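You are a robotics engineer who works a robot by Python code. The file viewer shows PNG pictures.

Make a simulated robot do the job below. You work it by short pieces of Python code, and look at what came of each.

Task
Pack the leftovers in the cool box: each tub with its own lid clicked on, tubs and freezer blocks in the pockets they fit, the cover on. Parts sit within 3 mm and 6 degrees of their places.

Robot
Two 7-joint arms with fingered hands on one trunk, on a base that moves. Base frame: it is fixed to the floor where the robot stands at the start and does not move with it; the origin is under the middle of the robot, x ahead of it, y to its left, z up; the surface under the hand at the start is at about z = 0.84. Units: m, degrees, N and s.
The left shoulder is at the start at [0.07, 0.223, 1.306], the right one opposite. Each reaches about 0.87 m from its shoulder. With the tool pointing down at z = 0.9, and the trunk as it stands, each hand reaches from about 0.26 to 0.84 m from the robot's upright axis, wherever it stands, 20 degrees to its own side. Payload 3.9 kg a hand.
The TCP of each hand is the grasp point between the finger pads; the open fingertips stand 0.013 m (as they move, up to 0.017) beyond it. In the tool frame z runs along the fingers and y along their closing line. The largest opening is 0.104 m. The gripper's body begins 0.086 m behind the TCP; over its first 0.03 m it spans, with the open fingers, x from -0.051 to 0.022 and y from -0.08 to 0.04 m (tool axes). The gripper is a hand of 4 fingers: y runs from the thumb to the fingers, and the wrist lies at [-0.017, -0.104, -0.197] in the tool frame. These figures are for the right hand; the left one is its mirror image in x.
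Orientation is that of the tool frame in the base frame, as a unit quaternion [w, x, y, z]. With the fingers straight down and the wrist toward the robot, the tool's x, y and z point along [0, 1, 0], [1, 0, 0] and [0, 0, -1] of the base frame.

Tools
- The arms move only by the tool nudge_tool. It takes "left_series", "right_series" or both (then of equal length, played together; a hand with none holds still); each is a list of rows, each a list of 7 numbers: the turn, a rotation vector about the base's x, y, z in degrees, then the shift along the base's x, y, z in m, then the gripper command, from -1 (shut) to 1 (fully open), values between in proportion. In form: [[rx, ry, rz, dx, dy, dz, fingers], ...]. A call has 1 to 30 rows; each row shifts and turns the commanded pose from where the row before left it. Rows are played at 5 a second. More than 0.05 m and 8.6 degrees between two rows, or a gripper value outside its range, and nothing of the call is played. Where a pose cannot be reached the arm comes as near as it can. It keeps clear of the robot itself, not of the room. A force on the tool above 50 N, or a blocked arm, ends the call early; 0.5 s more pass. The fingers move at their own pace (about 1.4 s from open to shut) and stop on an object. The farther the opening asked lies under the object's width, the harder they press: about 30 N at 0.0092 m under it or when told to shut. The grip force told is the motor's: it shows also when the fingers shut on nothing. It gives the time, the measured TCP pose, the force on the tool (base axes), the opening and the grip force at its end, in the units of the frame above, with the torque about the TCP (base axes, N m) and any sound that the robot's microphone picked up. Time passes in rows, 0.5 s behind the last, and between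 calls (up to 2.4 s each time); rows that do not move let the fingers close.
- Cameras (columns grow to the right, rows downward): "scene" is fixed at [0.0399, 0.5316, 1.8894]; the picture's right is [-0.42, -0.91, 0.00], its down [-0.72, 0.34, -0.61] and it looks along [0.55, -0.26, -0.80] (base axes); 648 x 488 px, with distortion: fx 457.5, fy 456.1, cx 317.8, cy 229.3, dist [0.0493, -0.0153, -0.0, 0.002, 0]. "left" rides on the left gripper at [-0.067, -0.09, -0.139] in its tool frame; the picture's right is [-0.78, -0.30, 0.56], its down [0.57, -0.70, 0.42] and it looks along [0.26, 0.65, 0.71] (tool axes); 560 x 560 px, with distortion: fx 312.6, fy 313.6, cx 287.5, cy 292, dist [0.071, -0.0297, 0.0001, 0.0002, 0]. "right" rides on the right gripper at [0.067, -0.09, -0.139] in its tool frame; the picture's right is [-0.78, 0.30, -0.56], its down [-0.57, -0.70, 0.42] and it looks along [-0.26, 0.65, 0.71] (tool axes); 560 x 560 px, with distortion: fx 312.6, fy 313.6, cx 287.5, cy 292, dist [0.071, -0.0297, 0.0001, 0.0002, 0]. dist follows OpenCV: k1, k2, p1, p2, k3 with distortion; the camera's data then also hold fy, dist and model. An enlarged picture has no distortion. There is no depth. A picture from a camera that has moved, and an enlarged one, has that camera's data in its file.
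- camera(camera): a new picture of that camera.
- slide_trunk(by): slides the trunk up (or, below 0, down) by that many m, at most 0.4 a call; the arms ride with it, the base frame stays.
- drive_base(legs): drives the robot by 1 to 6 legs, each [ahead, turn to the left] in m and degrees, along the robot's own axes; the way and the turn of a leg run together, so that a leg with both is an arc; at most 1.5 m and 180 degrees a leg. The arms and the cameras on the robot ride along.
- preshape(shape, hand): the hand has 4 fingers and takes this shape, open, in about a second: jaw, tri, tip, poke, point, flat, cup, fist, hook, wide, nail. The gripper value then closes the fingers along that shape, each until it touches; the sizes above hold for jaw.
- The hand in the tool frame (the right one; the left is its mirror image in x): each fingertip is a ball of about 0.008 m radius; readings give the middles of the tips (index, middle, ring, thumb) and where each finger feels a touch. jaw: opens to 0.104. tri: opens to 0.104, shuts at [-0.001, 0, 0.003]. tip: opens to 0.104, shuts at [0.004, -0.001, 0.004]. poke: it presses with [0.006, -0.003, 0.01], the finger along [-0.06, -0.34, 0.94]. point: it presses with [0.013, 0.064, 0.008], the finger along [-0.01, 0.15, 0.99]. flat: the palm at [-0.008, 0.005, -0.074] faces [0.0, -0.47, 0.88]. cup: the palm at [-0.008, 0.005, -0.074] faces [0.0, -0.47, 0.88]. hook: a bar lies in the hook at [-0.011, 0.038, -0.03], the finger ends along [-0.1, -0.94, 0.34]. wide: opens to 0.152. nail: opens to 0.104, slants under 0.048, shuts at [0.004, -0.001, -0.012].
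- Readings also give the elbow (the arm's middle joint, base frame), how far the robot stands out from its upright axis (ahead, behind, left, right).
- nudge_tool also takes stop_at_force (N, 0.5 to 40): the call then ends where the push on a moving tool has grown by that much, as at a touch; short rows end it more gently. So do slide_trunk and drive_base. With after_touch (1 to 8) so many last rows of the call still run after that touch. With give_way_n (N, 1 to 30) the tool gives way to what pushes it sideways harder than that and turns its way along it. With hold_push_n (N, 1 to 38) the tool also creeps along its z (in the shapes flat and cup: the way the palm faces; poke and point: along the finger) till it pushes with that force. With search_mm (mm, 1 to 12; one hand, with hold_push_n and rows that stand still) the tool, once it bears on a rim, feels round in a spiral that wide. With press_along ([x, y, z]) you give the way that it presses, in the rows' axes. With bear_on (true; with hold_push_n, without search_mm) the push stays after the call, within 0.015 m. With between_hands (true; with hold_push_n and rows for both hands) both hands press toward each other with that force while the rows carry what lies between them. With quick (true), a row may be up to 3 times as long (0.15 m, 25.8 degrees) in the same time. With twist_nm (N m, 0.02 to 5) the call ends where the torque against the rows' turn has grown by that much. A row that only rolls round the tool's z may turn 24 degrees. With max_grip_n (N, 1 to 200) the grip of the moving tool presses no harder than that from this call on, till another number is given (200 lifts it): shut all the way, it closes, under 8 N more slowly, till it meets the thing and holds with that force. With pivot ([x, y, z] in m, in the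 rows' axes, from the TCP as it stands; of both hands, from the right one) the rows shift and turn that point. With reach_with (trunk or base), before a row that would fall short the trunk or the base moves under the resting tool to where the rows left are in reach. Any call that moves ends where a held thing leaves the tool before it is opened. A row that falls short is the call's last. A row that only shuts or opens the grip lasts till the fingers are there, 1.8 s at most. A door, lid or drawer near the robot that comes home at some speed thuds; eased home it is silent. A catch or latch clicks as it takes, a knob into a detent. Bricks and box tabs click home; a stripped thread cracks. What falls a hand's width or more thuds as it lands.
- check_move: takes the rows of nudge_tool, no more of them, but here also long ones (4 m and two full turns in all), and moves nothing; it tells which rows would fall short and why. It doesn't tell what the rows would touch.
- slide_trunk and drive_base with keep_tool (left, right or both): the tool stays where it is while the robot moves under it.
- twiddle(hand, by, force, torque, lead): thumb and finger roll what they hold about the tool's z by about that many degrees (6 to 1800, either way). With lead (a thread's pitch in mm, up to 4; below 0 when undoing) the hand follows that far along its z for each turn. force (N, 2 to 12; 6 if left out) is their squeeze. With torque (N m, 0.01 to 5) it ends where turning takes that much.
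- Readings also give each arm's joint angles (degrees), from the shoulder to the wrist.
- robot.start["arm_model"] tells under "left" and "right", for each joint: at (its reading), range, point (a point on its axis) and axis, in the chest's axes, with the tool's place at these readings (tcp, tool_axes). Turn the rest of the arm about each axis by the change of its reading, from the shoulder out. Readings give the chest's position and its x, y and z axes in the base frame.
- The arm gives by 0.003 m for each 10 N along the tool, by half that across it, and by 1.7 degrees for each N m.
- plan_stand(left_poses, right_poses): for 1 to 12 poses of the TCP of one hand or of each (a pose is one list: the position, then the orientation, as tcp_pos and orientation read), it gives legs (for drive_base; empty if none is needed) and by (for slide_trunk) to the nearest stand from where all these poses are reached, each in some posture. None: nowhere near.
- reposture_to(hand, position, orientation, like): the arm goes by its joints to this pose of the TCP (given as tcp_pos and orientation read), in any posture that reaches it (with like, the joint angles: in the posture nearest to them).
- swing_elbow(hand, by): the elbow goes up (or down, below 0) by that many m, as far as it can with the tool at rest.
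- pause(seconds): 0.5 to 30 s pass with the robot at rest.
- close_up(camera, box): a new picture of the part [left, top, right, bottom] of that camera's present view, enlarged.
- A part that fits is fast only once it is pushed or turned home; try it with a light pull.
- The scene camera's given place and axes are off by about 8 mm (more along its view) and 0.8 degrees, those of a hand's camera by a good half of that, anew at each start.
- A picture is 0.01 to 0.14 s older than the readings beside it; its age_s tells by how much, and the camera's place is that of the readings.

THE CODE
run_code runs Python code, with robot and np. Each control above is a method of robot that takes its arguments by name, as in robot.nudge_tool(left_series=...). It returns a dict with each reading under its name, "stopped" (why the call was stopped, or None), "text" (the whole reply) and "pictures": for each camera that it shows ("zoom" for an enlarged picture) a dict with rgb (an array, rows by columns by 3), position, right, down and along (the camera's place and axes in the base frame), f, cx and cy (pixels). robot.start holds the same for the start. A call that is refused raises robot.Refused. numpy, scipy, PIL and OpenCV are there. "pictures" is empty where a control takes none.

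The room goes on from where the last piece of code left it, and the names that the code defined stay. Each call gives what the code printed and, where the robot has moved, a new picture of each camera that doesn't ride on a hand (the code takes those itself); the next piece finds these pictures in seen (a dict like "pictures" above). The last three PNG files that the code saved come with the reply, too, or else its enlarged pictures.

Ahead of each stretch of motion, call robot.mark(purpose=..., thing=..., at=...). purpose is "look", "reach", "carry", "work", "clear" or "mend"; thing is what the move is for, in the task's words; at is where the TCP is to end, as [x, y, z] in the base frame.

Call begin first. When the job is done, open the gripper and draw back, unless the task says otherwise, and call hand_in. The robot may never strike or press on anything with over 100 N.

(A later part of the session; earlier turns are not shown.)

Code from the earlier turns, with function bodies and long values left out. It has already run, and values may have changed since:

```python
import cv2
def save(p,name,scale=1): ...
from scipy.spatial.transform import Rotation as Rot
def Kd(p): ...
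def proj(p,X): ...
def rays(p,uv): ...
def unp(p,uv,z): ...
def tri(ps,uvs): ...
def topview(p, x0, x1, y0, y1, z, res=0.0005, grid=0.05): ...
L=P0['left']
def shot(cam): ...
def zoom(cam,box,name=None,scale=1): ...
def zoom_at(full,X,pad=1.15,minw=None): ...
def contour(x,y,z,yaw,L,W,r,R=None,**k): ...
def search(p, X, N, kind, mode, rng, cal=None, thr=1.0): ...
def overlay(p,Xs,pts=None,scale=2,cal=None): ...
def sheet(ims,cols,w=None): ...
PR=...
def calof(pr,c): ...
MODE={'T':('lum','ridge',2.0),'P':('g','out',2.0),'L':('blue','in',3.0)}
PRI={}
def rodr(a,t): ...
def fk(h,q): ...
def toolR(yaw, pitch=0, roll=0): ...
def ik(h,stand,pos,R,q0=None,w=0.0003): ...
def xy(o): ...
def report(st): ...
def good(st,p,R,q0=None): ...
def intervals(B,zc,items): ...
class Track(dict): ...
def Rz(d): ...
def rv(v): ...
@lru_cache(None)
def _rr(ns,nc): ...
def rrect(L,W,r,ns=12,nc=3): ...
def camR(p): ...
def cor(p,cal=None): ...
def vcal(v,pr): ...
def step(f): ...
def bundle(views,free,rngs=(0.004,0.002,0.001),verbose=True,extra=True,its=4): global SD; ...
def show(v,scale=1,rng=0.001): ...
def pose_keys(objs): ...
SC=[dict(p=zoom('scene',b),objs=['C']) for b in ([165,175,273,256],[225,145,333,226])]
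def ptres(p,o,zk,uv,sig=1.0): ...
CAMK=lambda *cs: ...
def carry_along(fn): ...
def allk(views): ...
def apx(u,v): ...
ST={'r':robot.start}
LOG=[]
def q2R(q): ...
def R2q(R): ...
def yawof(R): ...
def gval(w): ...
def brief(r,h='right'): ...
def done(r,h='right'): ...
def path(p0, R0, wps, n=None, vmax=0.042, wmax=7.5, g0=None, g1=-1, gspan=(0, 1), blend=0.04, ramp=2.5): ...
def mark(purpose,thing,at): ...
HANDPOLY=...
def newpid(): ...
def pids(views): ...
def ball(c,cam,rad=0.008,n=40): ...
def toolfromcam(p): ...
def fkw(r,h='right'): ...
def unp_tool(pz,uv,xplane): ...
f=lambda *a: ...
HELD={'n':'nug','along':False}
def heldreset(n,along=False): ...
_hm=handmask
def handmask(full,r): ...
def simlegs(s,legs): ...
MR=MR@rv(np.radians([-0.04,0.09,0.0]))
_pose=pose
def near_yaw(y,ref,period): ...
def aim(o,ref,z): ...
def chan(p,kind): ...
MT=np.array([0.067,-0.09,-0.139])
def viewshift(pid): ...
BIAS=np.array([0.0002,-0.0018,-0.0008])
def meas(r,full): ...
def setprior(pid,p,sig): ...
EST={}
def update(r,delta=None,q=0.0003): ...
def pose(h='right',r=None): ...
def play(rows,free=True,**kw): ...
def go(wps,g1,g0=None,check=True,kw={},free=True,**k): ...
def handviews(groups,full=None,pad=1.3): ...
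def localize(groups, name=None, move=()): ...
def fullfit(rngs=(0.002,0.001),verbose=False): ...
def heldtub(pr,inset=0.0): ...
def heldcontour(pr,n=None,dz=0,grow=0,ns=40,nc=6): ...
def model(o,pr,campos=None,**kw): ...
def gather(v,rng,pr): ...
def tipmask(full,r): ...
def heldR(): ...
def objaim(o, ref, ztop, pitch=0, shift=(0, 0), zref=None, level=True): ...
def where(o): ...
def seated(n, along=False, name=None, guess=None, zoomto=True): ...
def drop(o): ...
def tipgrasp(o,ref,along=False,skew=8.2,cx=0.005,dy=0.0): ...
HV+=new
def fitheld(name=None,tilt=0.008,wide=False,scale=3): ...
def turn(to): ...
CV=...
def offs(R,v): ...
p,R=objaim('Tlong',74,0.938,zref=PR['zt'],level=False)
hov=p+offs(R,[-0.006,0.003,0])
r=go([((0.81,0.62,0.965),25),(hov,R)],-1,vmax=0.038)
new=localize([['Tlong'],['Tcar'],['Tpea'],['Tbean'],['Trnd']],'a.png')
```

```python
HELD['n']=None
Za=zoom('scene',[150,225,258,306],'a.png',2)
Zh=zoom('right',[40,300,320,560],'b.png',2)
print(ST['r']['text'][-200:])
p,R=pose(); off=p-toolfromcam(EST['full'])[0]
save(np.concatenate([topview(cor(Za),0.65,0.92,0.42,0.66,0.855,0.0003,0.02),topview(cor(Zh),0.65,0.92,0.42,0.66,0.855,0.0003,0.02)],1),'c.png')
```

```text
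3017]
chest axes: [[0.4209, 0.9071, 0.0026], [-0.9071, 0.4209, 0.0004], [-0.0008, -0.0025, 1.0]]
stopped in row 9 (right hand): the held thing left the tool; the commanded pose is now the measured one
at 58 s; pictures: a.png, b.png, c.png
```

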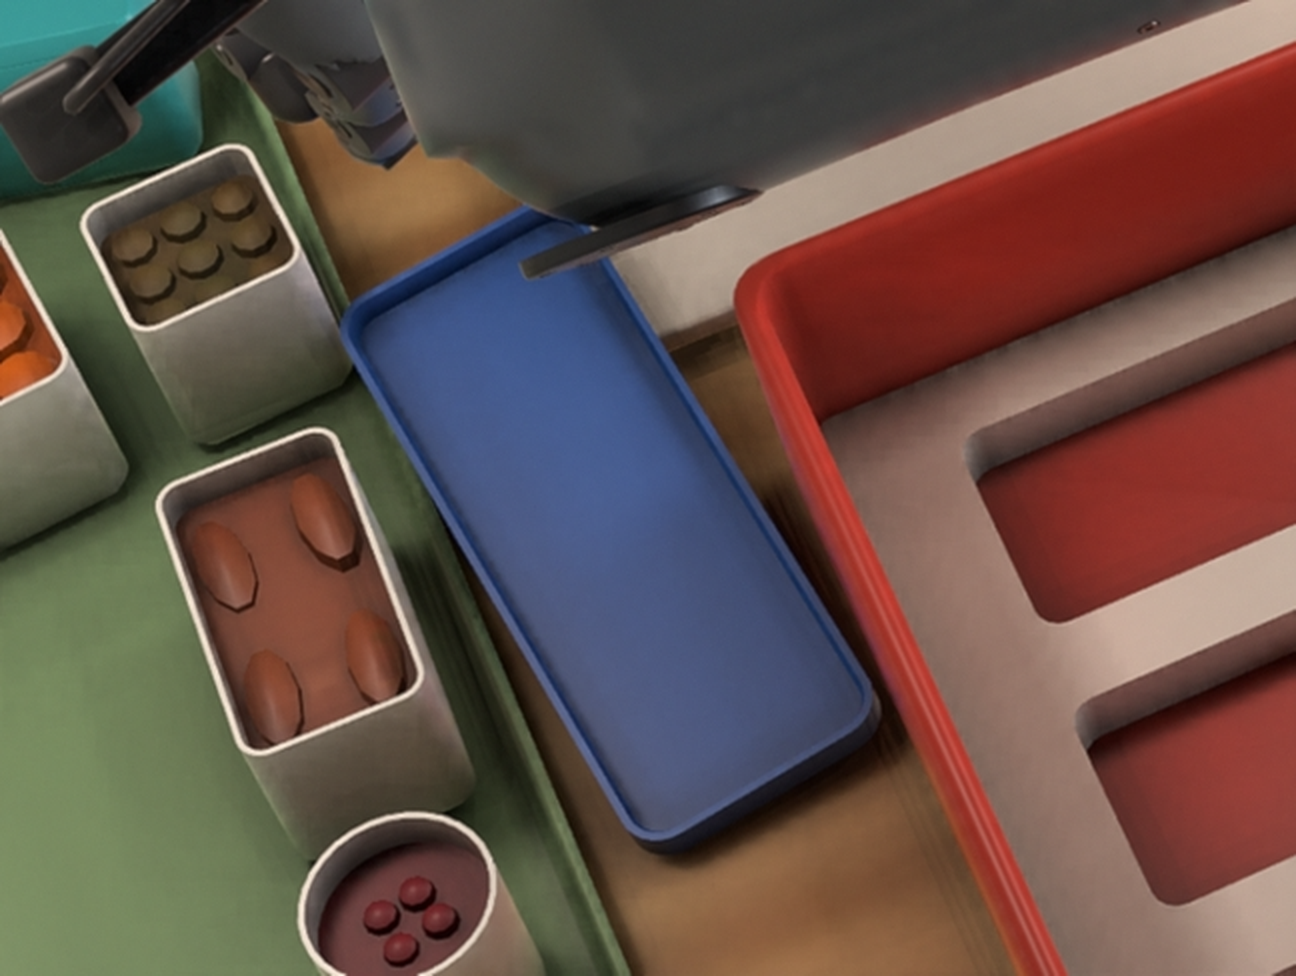

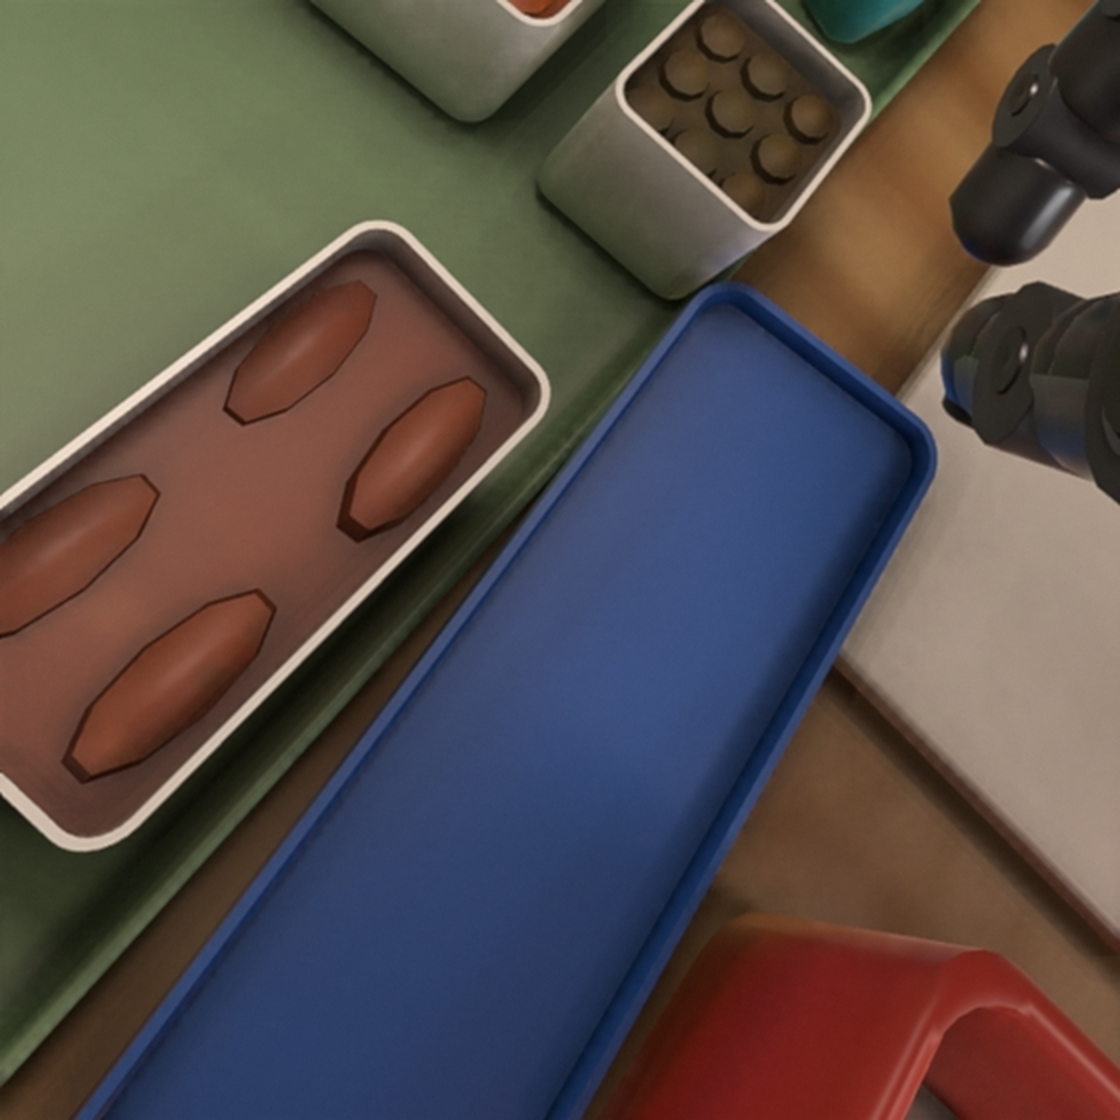

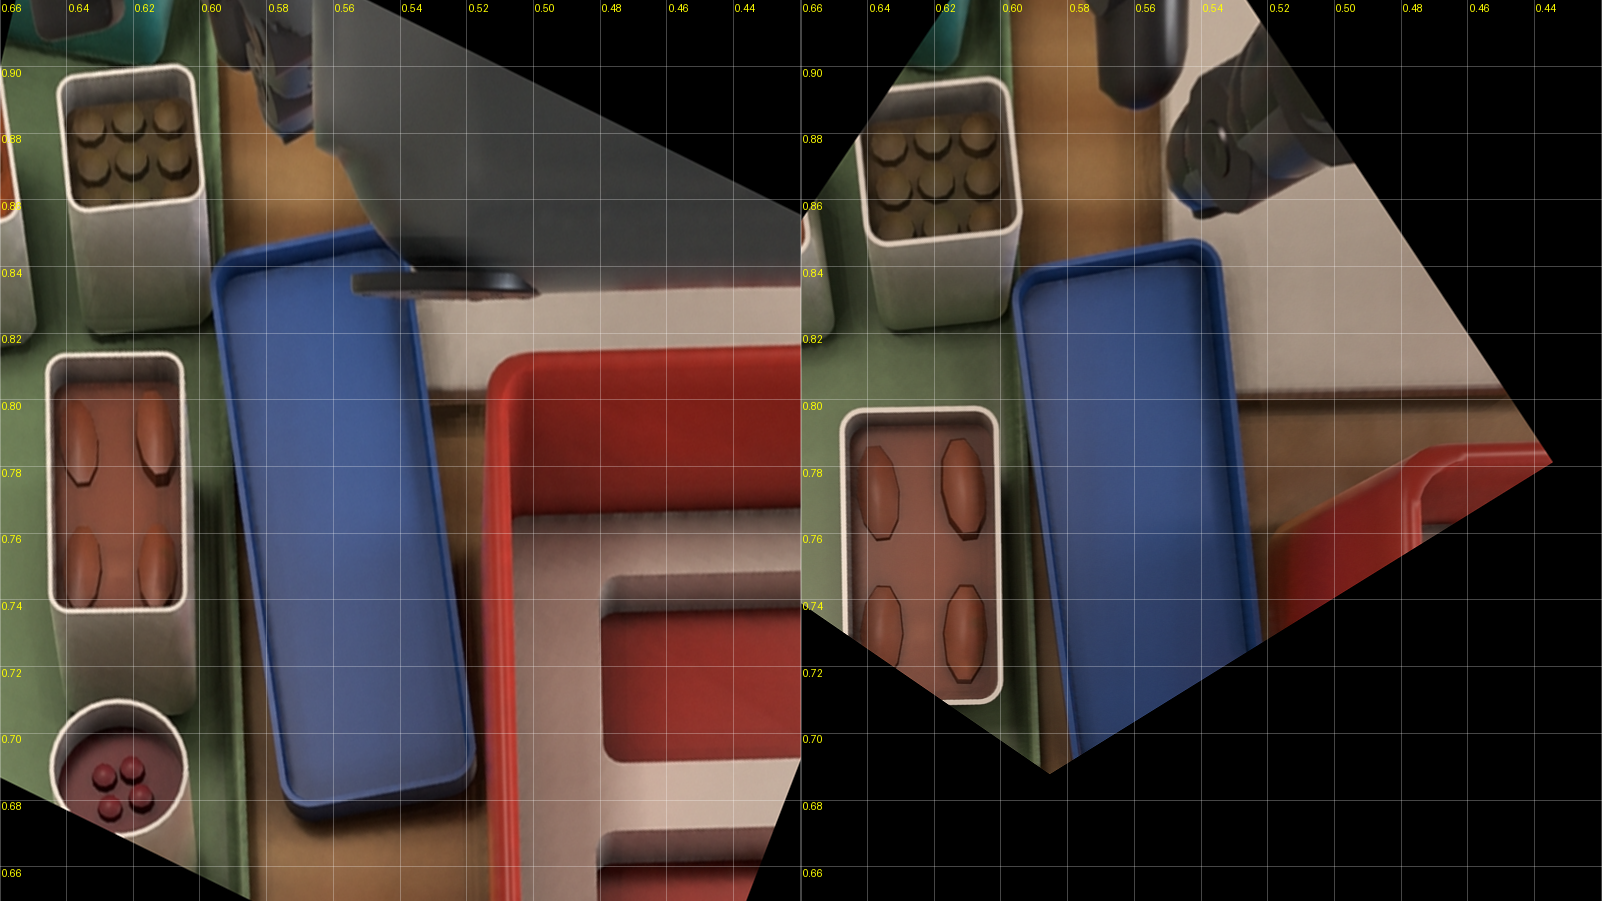

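```python
def fitfree(n,views,p0,R0,name=None,sig=(0.006,0.1),rngs=(0.006,0.003,0.0015,0.0008),guess=None):
    keep={k:PR[k] for k in PR if k.startswith('H.')}; kh=dict(HELD); HELD.update(n=n,along=False,tub=False,pose=(np.array(p0,float),R0))
    PR.update({'H.x':0,'H.y':0,'H.z':0,'H.a':0,'H.rx':0,'H.ry':0}); PRI.update({'H.z':(0,sig[0]),'H.rx':(0,sig[1]),'H.ry':(0,sig[1])}); PRI['H.a']=(0,0.01 if n in('rnd','rs') else 10)
    bundle(views,['H.x','H.y','H.z','H.a','H.rx','H.ry'],rngs=rngs,extra=False,its=5)
    p=HELD['pose'][0]+R0@[PR['H.x'],PR['H.y'],PR['H.z']]; R=R0@heldR(); print('sd',[round(SD[k]*s,2) for k,s in zip(SD,(1000,1000,1000,1,57.3,57.3))])
    if name: save(sheet([show(v,2 if len(views)==1 else 1) for v in views],min(3,len(views))),name,1.5 if len(views)==2 else 1)
    PR.update(keep); HELD.clear(); HELD.update(kh); return p,R
FV=[dict(p=Za,objs=['H'],w=2),dict(p=Zh,objs=['H'],pid='v15_',w=2)]
pF,RF=fitfree('long',FV,[0.760,0.557,0.857],toolR(-82,0,0)@Rot.from_euler('y',-4,degrees=True).as_matrix(),'a.png')
pF,RF=fitfree('long',FV,pF,RF,'a.png',rngs=(0.002,0.001))
print(pF,RF, 'corners', np.array([pF+RF@[a*0.078,b*0.0296,0] for a in(1,-1) for b in (1,-1)]))
MODE['C']=('min','any',2.0)
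PR.update({'Wc':0.2557,'Lc':0.3713}); PRI['Wc']=(0.2557,0.003)
CV2=[dict(p=z_,objs=['C'],pid='v15_',mask=[v for v in new][0]['mask']) for z_ in [zoom('right',[280,280,560,560])]]
_g2=gather
bundle(SC+CV+CV2,['C.x','C.y','C.a','zc','Lc'],rngs=(0.008,0.004,0.002,0.001),extra=False); print({k:round(PR[k],4) for k in SD})
save(sheet([show(v) for v in SC+CV+CV2],3),'b.png')
```

```text
scene H:166/0.11
v15_ H:24/0.70
sd [np.float64(0.55), np.float64(0.1), np.float64(0.7), np.float64(0.09), np.float64(0.54), np.float64(0.11)]
scene H:166/0.10
v15_ H:23/0.60
sd [np.float64(0.51), np.float64(0.06), np.float64(0.7), np.float64(0.09), np.float64(0.53), np.float64(0.11)]
[0.7556 0.5569 0.8679] [[ 0.9901  0.1384 -0.0216]
 [ 0.1363 -0.9874 -0.0802]
 [-0.0324  0.0764 -0.9965]] corners [[0.8369 0.5383 0.8676]
 [0.8288 0.5968 0.8631]
 [0.6825 0.5171 0.8727]
 [0.6743 0.5755 0.8681]]
scene C:13/0.14 C:40/0.05
v14_ C:31/0.53 C:7/0.35
v15_ C:21/0.26
{'C.x': 0.9327, 'C.y': 0.3641, 'C.a': 91.0439, 'zc': 0.8565, 'Lc': 0.3706}
at 58 s; pictures: a.png, b.png
```

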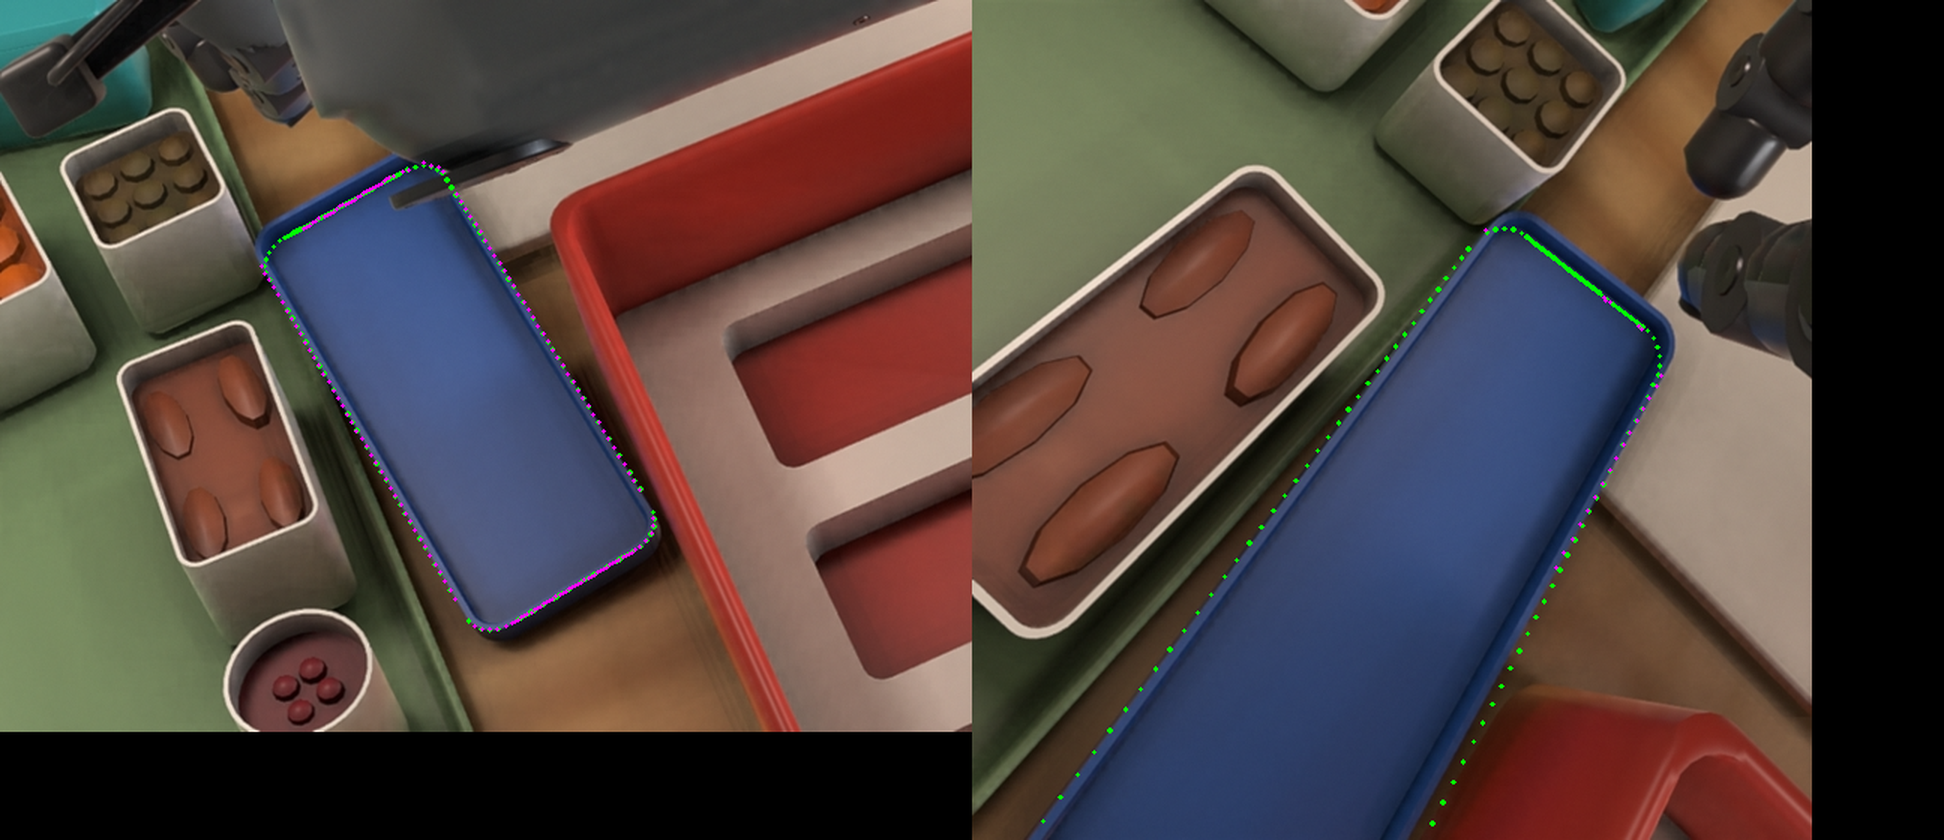

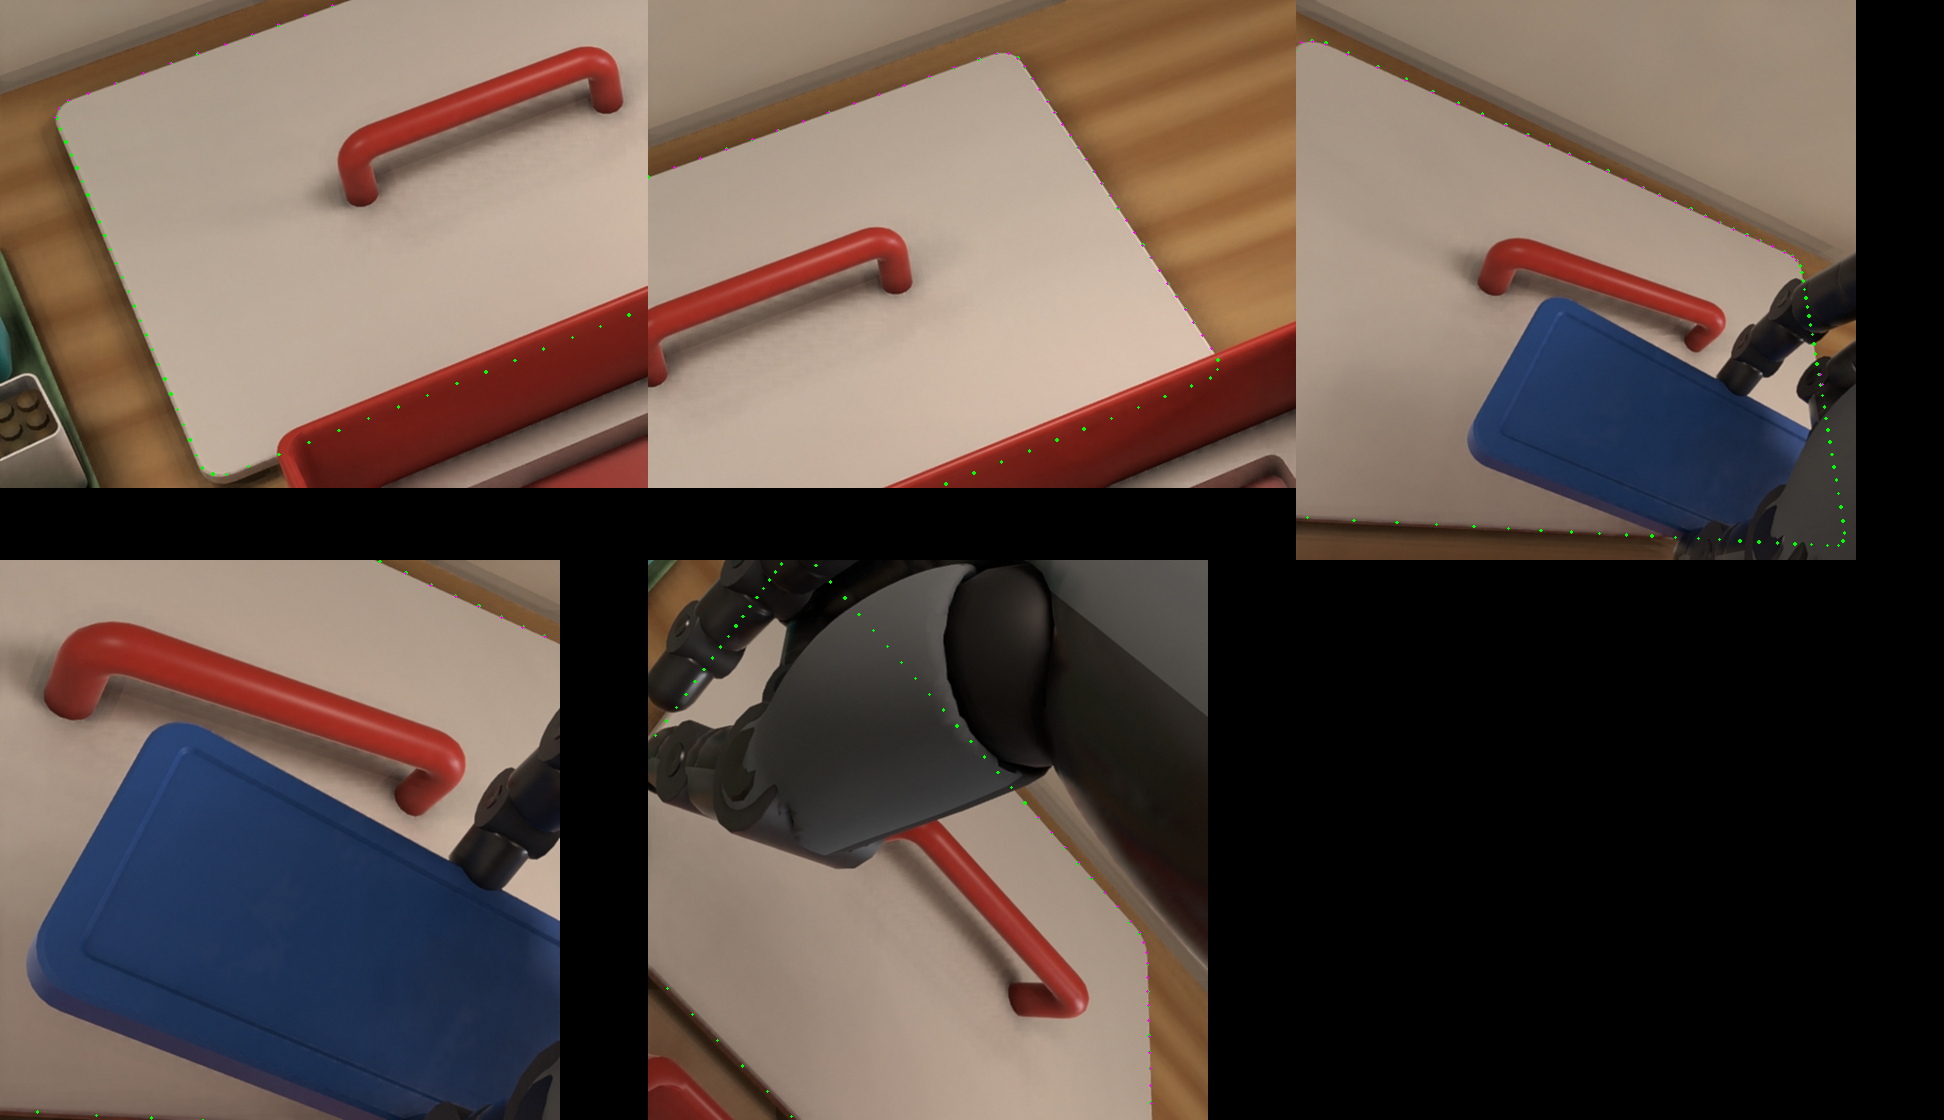

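```python
MODE['H']=('blue','in',2.5)
pF,RF=fitfree('long',FV,[0.756,0.557,0.8605],toolR(-82)@Rot.from_euler('y',7,degrees=True).as_matrix(),'a.png',rngs=(0.003,0.002,0.001))
MODE['H']=('lin','in',1.5)
print(pF,RF, 'corners', np.array([pF+RF@[a*0.078,b*0.0296,0] for a in(1,-1) for b in (1,-1)]))
print({o:np.array(xy(o)) for o in('Tbean','Toli','Trs','Tlong','K1','K2')})
```

```text
scene H:87/0.09
v15_ H:121/0.09
sd [np.float64(0.25), np.float64(0.1), np.float64(0.45), np.float64(0.1), np.float64(0.56), np.float64(0.43)]
[0.7596 0.5566 0.8626] [[ 0.9813  0.1499  0.1204]
 [ 0.154  -0.9877 -0.0255]
 [ 0.1151  0.0436 -0.9924]] corners [[0.8406 0.5394 0.8728]
 [0.8317 0.5979 0.8702]
 [0.6875 0.5154 0.8549]
 [0.6787 0.5738 0.8523]]
{'Tbean': array([0.7463, 0.6218]), 'Toli': array([0.8454, 0.6177]), 'Trs': array([0.6638, 0.6211]), 'Tlong': array([0.841, 0.828]), 'K1': array([0.9227, 0.6374]), 'K2': array([0.9562, 0.839 ])}
at 58 s; pictures: a.png
```

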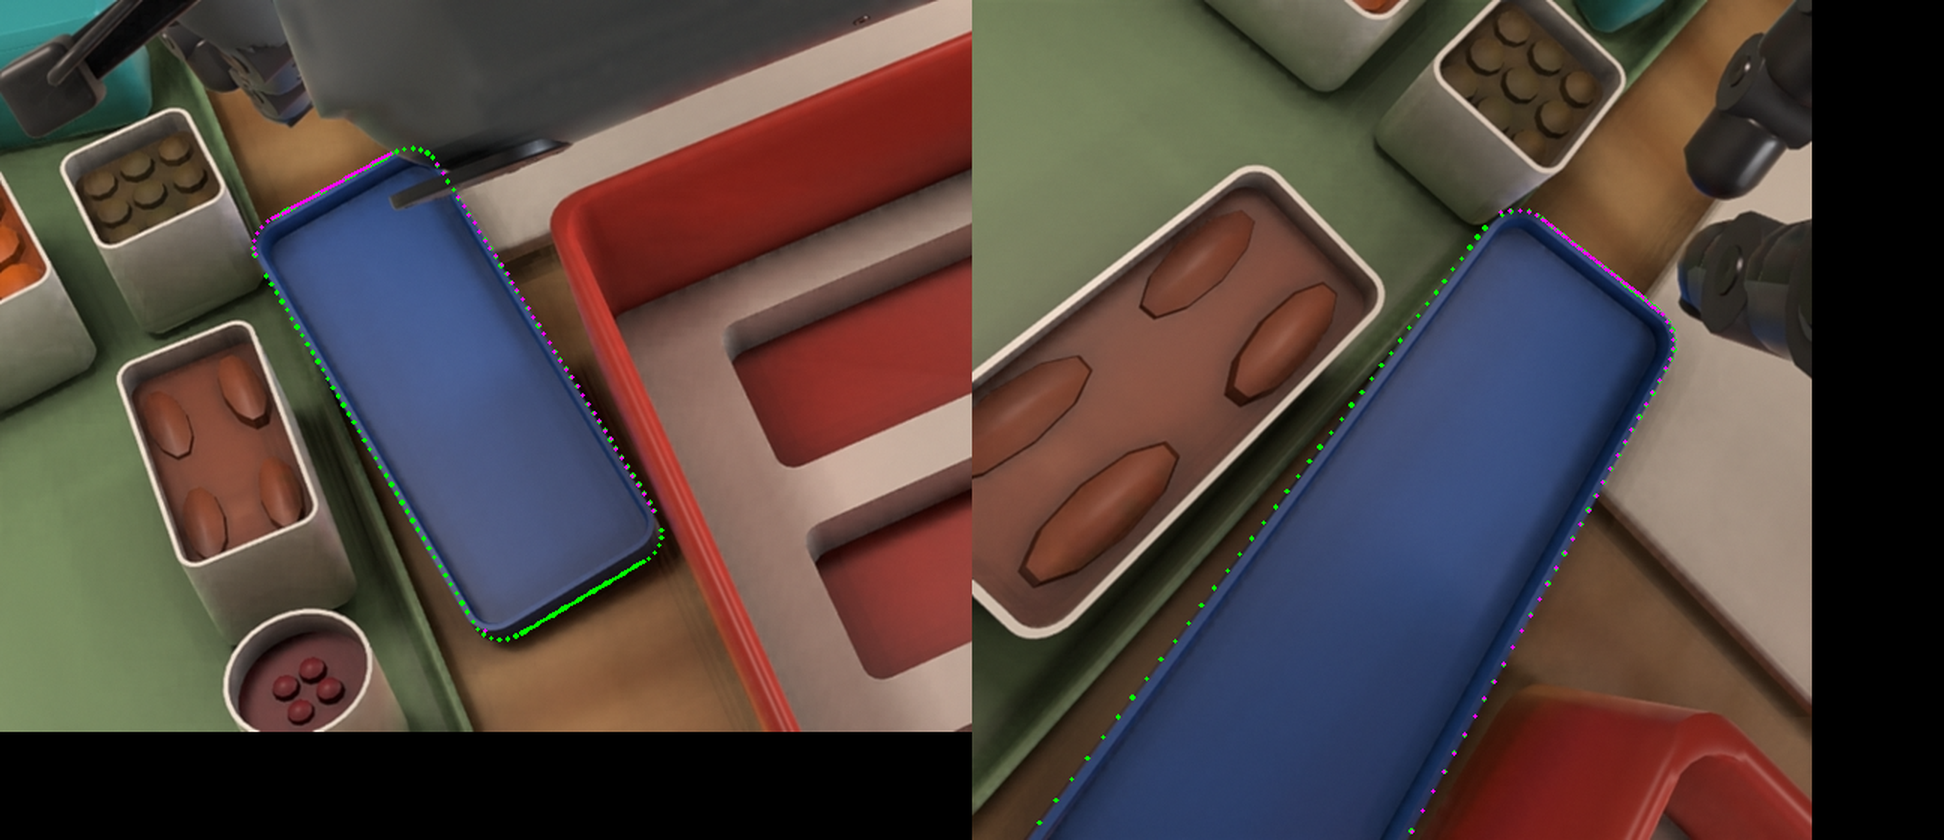

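```python
HAND='right'
POLY={'right':HANDPOLY.copy(),'left':np.c_[575-HANDPOLY[:,0],HANDPOLY[:,1]].astype(np.float32)}
MTS={'right':MT.copy(),'left':MT*[-1,1,1]}; MRS={'right':MR.copy(),'left':camR(L)@_pose('left',robot.start)[1]}
BIASES={'right':BIAS.copy(),'left':np.zeros(3)}
ESTS={'right':EST,'left':{}}; HELDS={}
def toolfromcam(p):
    h=p['cam']; R=camR(p).T@MRS[h]; return p['position']-R@MTS[h],R
def use(h):
    global HAND,EST
    if h!=HAND:
        HELDS[HAND]=(dict(HELD),{k:PR[k] for k in PR if k.startswith('H.')}); HELD.clear()
        a,b=HELDS.get(h,({'n':None,'along':False},{})); HELD.update(a); PR.update(b)
    HAND=h; EST=ESTS[h]
def meas(r,full): h=full['cam']; return 0.5*(toolfromcam(full)[0]+np.array(r[h+'_tcp_pos'])-BIASES[h])
def update(r,delta=None,q=0.0003,h=None):
    h=h or HAND; E=ESTS[h]; full=shot(h); m=meas(r,full); E['full']=full; E['R']=toolfromcam(full)[1]
    if delta is None or 'p' not in E: E['p'],E['var']=m,0.0007**2
    else:
        v=E['var']+q*q; k=v/(v+0.0007**2); pr=E['p']+delta; print('   reading minus reckoning mm',((m-pr)*1000).round(1))
        E['p'],E['var']=pr+k*(m-pr),(1-k)*v
def pose(h=None,r=None):
    h=h or HAND
    return (ESTS[h]['p'].copy(),ESTS[h]['R'].copy()) if r is None else _pose(h,r)
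def _mk(full,M):
    def mask(pz,m):
        u=np.nan_to_num(proj(full,full['position']+rays(pz,m))).round().clip(0,559).astype(int); return M[u[:,1],u[:,0]]==0
    mask.M=M; return mask
def _hm(full,r):
    h=full['cam']; sx=np.array([1 if h=='right' else -1,1,1]); p,R=toolfromcam(full); q=cor(full); M=np.zeros((560,560),np.uint8); cv2.fillPoly(M,[POLY[h].astype(np.int32)],1)
    for i,t in enumerate(r[h+'_fingertips']):
        t=np.array(t); base=sx*{0:(0.012,0.045,-0.05),1:(-0.011,0.055,-0.05),2:(-0.033,0.03,-0.08),3:(0,-0.05,-0.05)}[i]
        for s in np.linspace(0,1,12):
            X=p+R@(t+(base-t)*s); u=proj(q,X)[0]; d=(X-q['position'])@q['along']
            cv2.circle(M,(int(round(u[0])),int(round(u[1]))),int((0.0095+0.003*min(1,3*s))*312/d)+1,1,-1)
    return _mk(full,M)
def tipmask(full,r):
    h=full['cam']; p,R=toolfromcam(full); q=cor(full); M=np.zeros((560,560),np.uint8)
    cv2.fillPoly(M,[POLY[h].astype(np.int32)],1); M=cv2.erode(M,np.ones((7,7),np.uint8))
    for t in [r[h+'_fingertips'][i] for i in (0,1,3)]:
        X=p+R@(np.array(t)-[0,0,0.002]); u=proj(q,X)[0]; cv2.circle(M,(int(round(u[0])),int(round(u[1]))),int(0.0105*312/((X-q['position'])@q['along'])),1,-1)
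    return _mk(full,M)
def brief(r,h=None):
    h=h or HAND; p,R=_pose(h,r); print('t %.1f stop=%s'%(r['time'],r['stopped']),h,p,'F',r[h+'_force'],'T',r[h+'_wrist_torque'],'open',r[h+'_opening'],'grip',r[h+'_finger_force'],'\n  q',r[h+'_joint angles'],'elbow',r[h+'_elbow'],'base',r['robot x, y, heading'],'chest z',r['chest position'][2])
    for k in r:
        if k not in robot.start and 'allow a turn' not in k and not k.startswith('stopped in') and not k.startswith('left' if h=='right' else 'right'): print('  ',k,':',r[k])
def done(r,h=None):
    ST['r']=r; LOG.append(r); brief(r,h); return r
def play2(series,free=True,**kw):
    r=robot.nudge_tool(**{h+'_series':s for h,s in series.items()},**kw); ST['r']=r; LOG.append(r)
    for h,rows in series.items():
        brief(r,h); a=np.array(rows)[:,3:6]
        update(r,a.sum(0) if (free and not r['stopped'] and 'hold_push_n' not in kw) else None,0.0004+0.003*np.linalg.norm(a,axis=1).sum(),h); E=ESTS[h]; print('   est',E['p'],'yaw %.2f'%yawof(E['R']),E['R'][:,2],'tips',r[h+'_fingertips'])
    return r
def play(rows,free=True,**kw): return play2({HAND:rows},free,**kw)
def reach_ok(series):
    t=robot.check_move(**{h+'_series':s for h,s in series.items()})['text']
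    if not t.startswith('every row'): print('NOT IN REACH:',t[:500]); return False
    return True
def go(wps,g1,g0=None,kw={},free=True,**k):
    rows,pts=path(*pose(),wps,g0=g0,g1=g1,**k)
    return play(rows,free,**kw) if reach_ok({HAND:rows}) else None
def turn(to):
    h=ST['r']['robot x, y, heading'][2]; r=done(robot.drive_base(legs=[[0,float(to-h)]]))
    for hh in ESTS: update(r,h=hh); print('   est',hh,ESTS[hh]['p'],'yaw %.2f'%yawof(ESTS[hh]['R']))
    return r
RG_=RF.copy(); pG=pF+RF@[0.053,0,0.0025-0.0035]
print(pG)
RHL=np.array([[0,0,-1],[1,0,0],[0,-1,0.]]).T; RHR=np.array([[0,0,1],[1,0,0],[0,1,0.]]).T
for hd in (-10,0,8):
    st=(0.167,0.353,hd,1.302)
    for h,p,R in (('left',pG,RF),('left',pG+[0,0,0.07],RF),('left',(0.66,0.37,1.04),RHL),('right',(0.66,0.37,1.093),RHR),('right',(0.66,0.28,1.093),RHR)):
        q,e,pts=ik(h,st,p,R,w=0.001); print(hd,h,'err %.3f'%e,q.round(0),pts[3].round(2))
```

```text
[0.8115 0.5648 0.8697]
-10 left err 0.000 [ 25.  47. -23.  75.  87. -64. -71.] [0.45 0.73 1.13]
-10 left err 0.000 [ 25.  54. -21.  85.  89. -68. -64.] [0.44 0.75 1.16]
-10 left err 0.000 [-19.  26.  -8. 124.  93. -29.  22.] [0.23 0.69 1.05]
-10 right err 0.000 [ 15.  34. -46. 118.  62. -12.  63.] [ 0.27 -0.03  1.07]
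-10 right err 0.000 [  2.  26. -19. 119.  89. -37.  34.] [ 0.21 -0.    1.04]
0 left err 0.000 [ 40.  37. -34.  63.  86. -65. -75.] [0.45 0.71 1.14]
0 left err 0.000 [ 40.  42. -31.  74.  87. -70. -66.] [0.44 0.73 1.16]
0 left err 0.000 [ -7.  26. -20. 119.  90. -28.  25.] [0.23 0.7  1.04]
0 right err 0.000 [  3.  40. -37. 125.  53.  -9.  70.] [ 0.28 -0.04  1.07]
0 right err 0.000 [-10.  27.  -8. 126.  90. -38.  32.] [0.21 0.   1.04]
8 left err 0.000 [ 51.  25. -40.  48.  88. -65. -81.] [0.45 0.68 1.16]
8 left err 0.000 [ 51.  32. -39.  63.  88. -69. -70.] [0.44 0.72 1.17]
8 left err 0.000 [  2.  25. -28. 113.  90. -28.  26.] [0.23 0.69 1.03]
8 right err 0.000 [ -7.  44. -30. 129.  45.  -5.  78.] [ 0.28 -0.05  1.08]
8 right err 0.000 [-19.  26.   2. 130.  93. -38.  30.] [0.21 0.01 1.05]
at 58 s; pictures: none, as the robot has not moved
```

```python
mark('mend','lid of the long tub',pG)
r=turn(0)
use('left'); p,R=pose(); print(p,r['left_joint angles'])
hovL=pG+RF@[0,0,-0.06]
for wps in ([(p+[0.015,0.04,0.17],-25),(p+[0.09,0.05,0.27],-45),((0.70,0.60,0.98),-75),(hovL,RF)],[(p+[0.03,0.05,0.17],-10),(p+[0.12,0.06,0.27],-30),((0.70,0.60,0.98),-70),(hovL,RF)]):
    rows,pts=path(p,R,wps,g0=1,g1=gval(0.072)); print(len(rows),pts[:11].round(3).tolist(),robot.check_move(left_series=rows)['text'][:300])
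```

```text
t 61.0 stop=None right [ 0.6311 -0.1505  0.9624] F [-0.8, 1.3, 0.0] T [0.01, -0.02, 0.01] open 0.0006 grip 29.8 
  q [-13.3, 62.2, -5.1, 115.8, 22.0, -75.1, 76.0] elbow [0.2069, -0.131, 1.1644] base [0.164, 0.352, -1.1] chest z 1.3029
   est right [ 0.6311 -0.1486  0.9642] yaw -49.67
   est left [0.349  0.6858 0.6995] yaw -0.94
[0.349  0.6858 0.6995] [-56.1, 11.6, -3.9, 110.6, 30.3, -20.3, -24.1]
20 [[0.349, 0.686, 0.699], [0.35, 0.688, 0.707], [0.352, 0.693, 0.731], [0.355, 0.702, 0.769], [0.359, 0.711, 0.809], [0.362, 0.721, 0.848], [0.376, 0.727, 0.885], [0.4, 0.731, 0.917], [0.424, 0.734, 0.95], [0.454, 0.728, 0.969], [0.49, 0.709, 0.972]] every row is in reach
left fingertips at the last pose, as now bent (base frame): [[0.801, 0.505, 0.928], [0.824, 0.508, 0.929], [0.847, 0.512, 0.936], [0.795, 0.625, 0.926]]
20 [[0.349, 0.686, 0.699], [0.35, 0.688, 0.707], [0.354, 0.695, 0.73], [0.361, 0.705, 0.767], [0.368, 0.717, 0.805], [0.374, 0.728, 0.843], [0.388, 0.736, 0.879], [0.414, 0.74, 0.909], [0.441, 0.743, 0.939], [0.469, 0.742, 0.965], [0.503, 0.725, 0.971]] every row is in reach
left fingertips at the last pose, as now bent (base frame): [[0.8, 0.506, 0.928], [0.823, 0.508, 0.929], [0.846, 0.512, 0.936], [0.794, 0.625, 0.925]]
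at 61 s; pictures: scene
```

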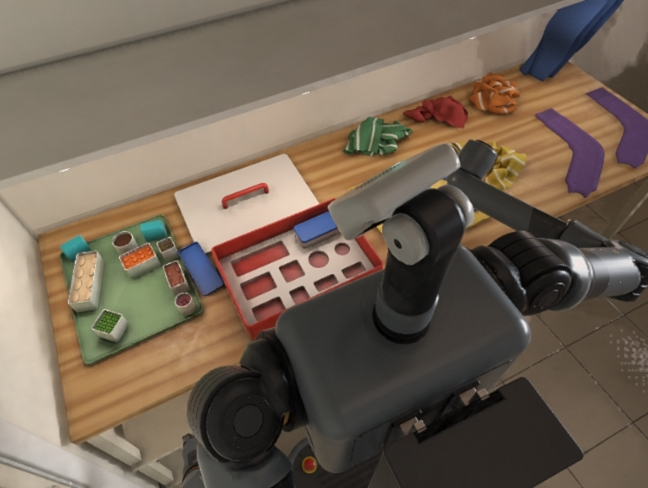

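```python
for h in ('right','left'): r=done(robot.preshape(shape='tri',hand=h),h)
p,R=pose()
r=go([(p+[0.015,0.04,0.17],-25),(p+[0.09,0.05,0.27],-45),((0.70,0.60,0.98),-75),(hovL,RF)],gval(0.072),g0=1,gspan=(0.4,0.9))
save(EST['full'],'a.png',2)
```

```text
t 61.9 stop=None right [ 0.6324 -0.1496  0.9632] F [0.3, 0.2, 0.1] T [-0.01, -0.03, -0.03] open 0.0962 grip 0.1 
  q [-13.3, 62.2, -5.1, 115.8, 22.0, -75.1, 75.9] elbow [0.2069, -0.131, 1.1644] base [0.164, 0.352, -1.0] chest z 1.3029
t 62.8 stop=None left [0.348  0.6854 0.6988] F [1.0, -0.5, -0.2] T [0.03, -0.03, 0.01] open 0.1041 grip 0.0 
  q [-56.1, 11.7, -3.9, 110.6, 30.4, -20.3, -24.1] elbow [-0.0017, 0.6018, 1.1276] base [0.164, 0.352, -1.0] chest z 1.3029
t 67.2 stop=None left [0.8035 0.5645 0.9299] F [-0.4, 0.3, 0.2] T [-0.03, 0.02, 0.0] open 0.0725 grip 0.1 
  q [34.3, 36.9, -21.0, 75.7, 78.2, -75.2, -67.1] elbow [0.429, 0.7149, 1.1295] base [0.164, 0.352, -1.0] chest z 1.3026
   reading minus reckoning mm [-0.1 -1.9  0.6]
   est [0.8042 0.5646 0.9297] yaw -81.15 [ 0.1162 -0.0258 -0.9929] tips [[-0.0111, 0.0445, 0.0038], [0.012, 0.043, 0.0038], [0.0298, -0.0069, -0.0531], [0.0, -0.0458, 0.0033]]
at 67 s; pictures: scene, a.png
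```

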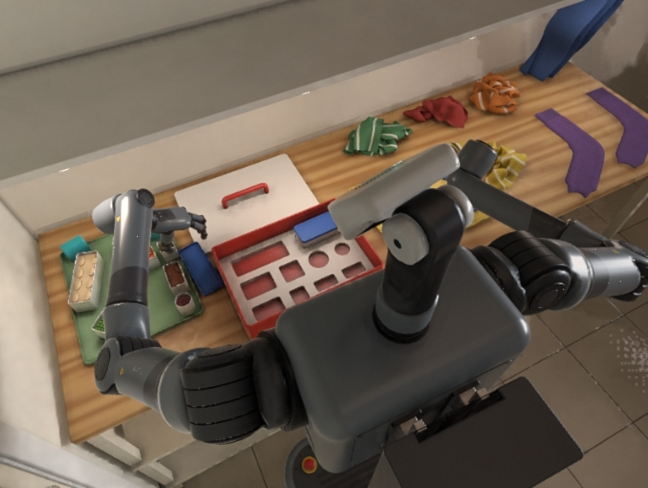

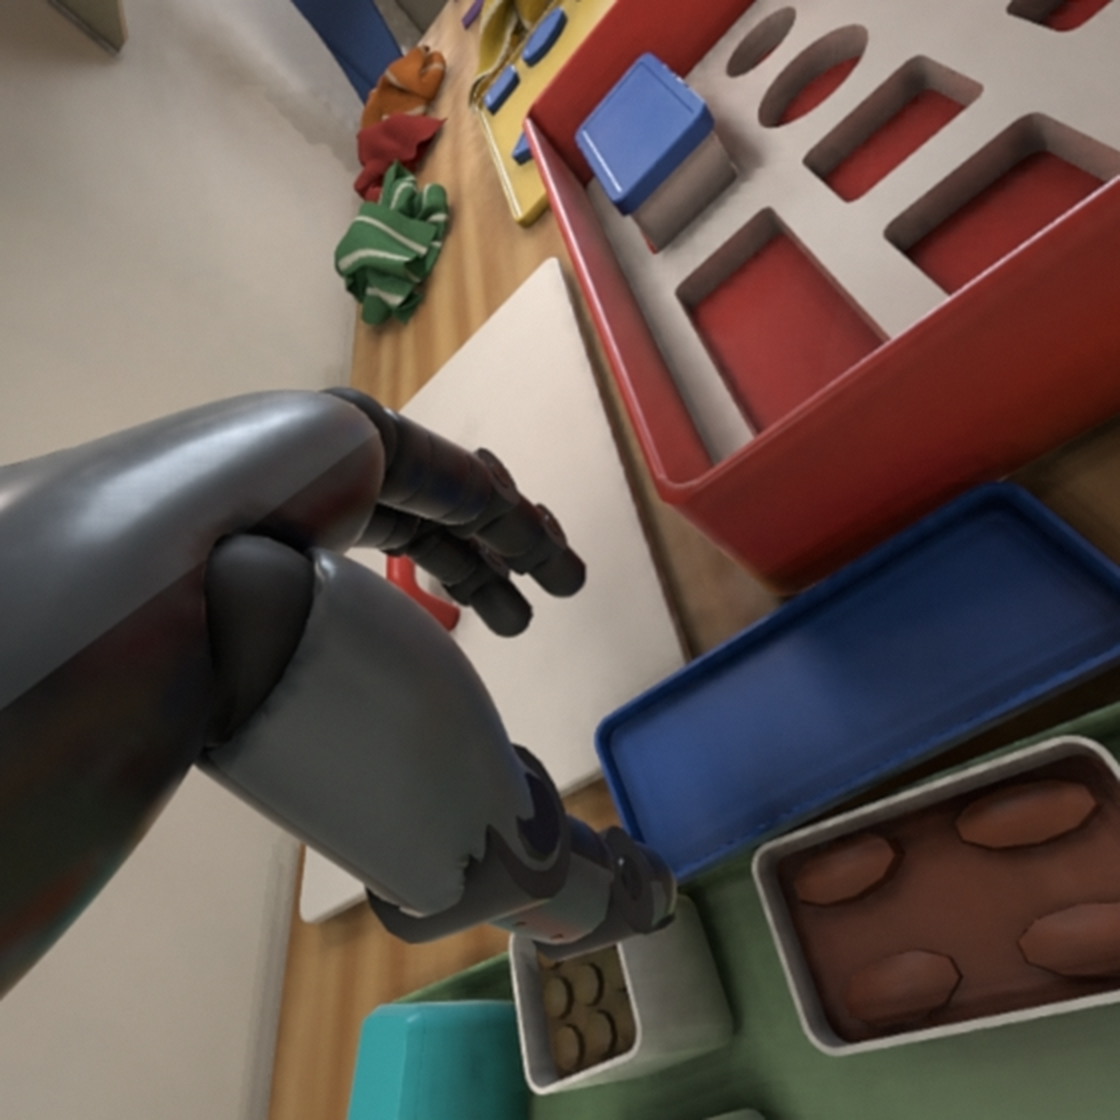

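```python
POLY['left']=(POLY['left']+[7,-10]).astype(np.float32)
new=handviews([['Tbean'],['Toli'],['Plong','Pcar'],['Ppea','Prnd'],['Bin']]); HV+=new
# a scene-only view can't tell that a lid or tub has left: keep only pictures from before it moved
bundle(new,CAMK('left'),rngs=(0.006,0.003),extra=False,verbose=False)
fullfit((0.003,0.0015,0.001)); print([ (k,round(PR[k],4),round(SD[k],4)) for k in CAMK('left')])
save(sheet([show(v) for v in new],3),'a.png')
pid=new[0]['pid']; EST['p']=toolfromcam(EST['full'])[0]+viewshift(pid); EST['var']=0.0003**2; print(EST['p'])
zl_=zoom('left',[280,220,560,500]); MODE['H']=('blue','in',2.5)
pF,RF=fitfree('long',FV+[dict(p=zl_,objs=['H'],pid=pid,w=2,mask=new[0]['mask'])],pF,RF,'b.png',rngs=(0.003,0.002,0.001)); MODE['H']=('lin','in',1.5)
print(pF,RF)
z=zoom('left',[220,230,350,470]); pc,R=toolfromcam(z)
save(overlay(z,[ball(pc+R@np.array(t),cor(z)['position']) for t in np.array(ST['r']['left_fingertips'])[[0,1,3]]],scale=2),'c.png')
```

```text
right0=-0.0051(0.0009) right1=0.0081(0.0008) right2=-0.0062(0.0008) right3=-0.0051(0.0005) right4=-0.0015(0.0005) right5=0.0062(0.0005) zl=0.8544(0.0006) zp=0.8606(0.0008) zt=0.8951(0.0008) zr=0.9163(0.0008) z0=0.8466(0.0009)
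view shifts from prior, mm [[-0.5, 0.7, 0.2], [0.1, -1.5, 0.5], [0.6, -0.2, -0.8], [0.1, -0.4, -0.5], [0.2, -0.6, 0.1], [-0.3, 0.1, -0.0], [-0.2, 0.1, 0.1], [-0.7, 0.8, -0.0], [0.1, 1.1, -0.3], [0.6, -0.8, 0.3], [0.4, 0.5, -0.3]]
[('left0', 0.0057, np.float64(0.0008)), ('left1', 0.0058, np.float64(0.0009)), ('left2', 0.006, np.float64(0.0008)), ('left3', 0.0004, np.float64(0.0007)), ('left4', 0.0022, np.float64(0.0005)), ('left5', 0.0114, np.float64(0.0007))]
[0.8033 0.565  0.93  ]
scene H:125/0.16
v15_ H:82/0.07
v16_ H:130/0.12
sd [np.float64(0.15), np.float64(0.08), np.float64(0.12), np.float64(0.1), np.float64(0.37), np.float64(0.24)]
[0.7601 0.557  0.862 ] [[ 0.9814  0.1485  0.1214]
 [ 0.1541 -0.9873 -0.0375]
 [ 0.1143  0.0555 -0.9919]]
at 67 s; pictures: a.png, b.png, c.png
```

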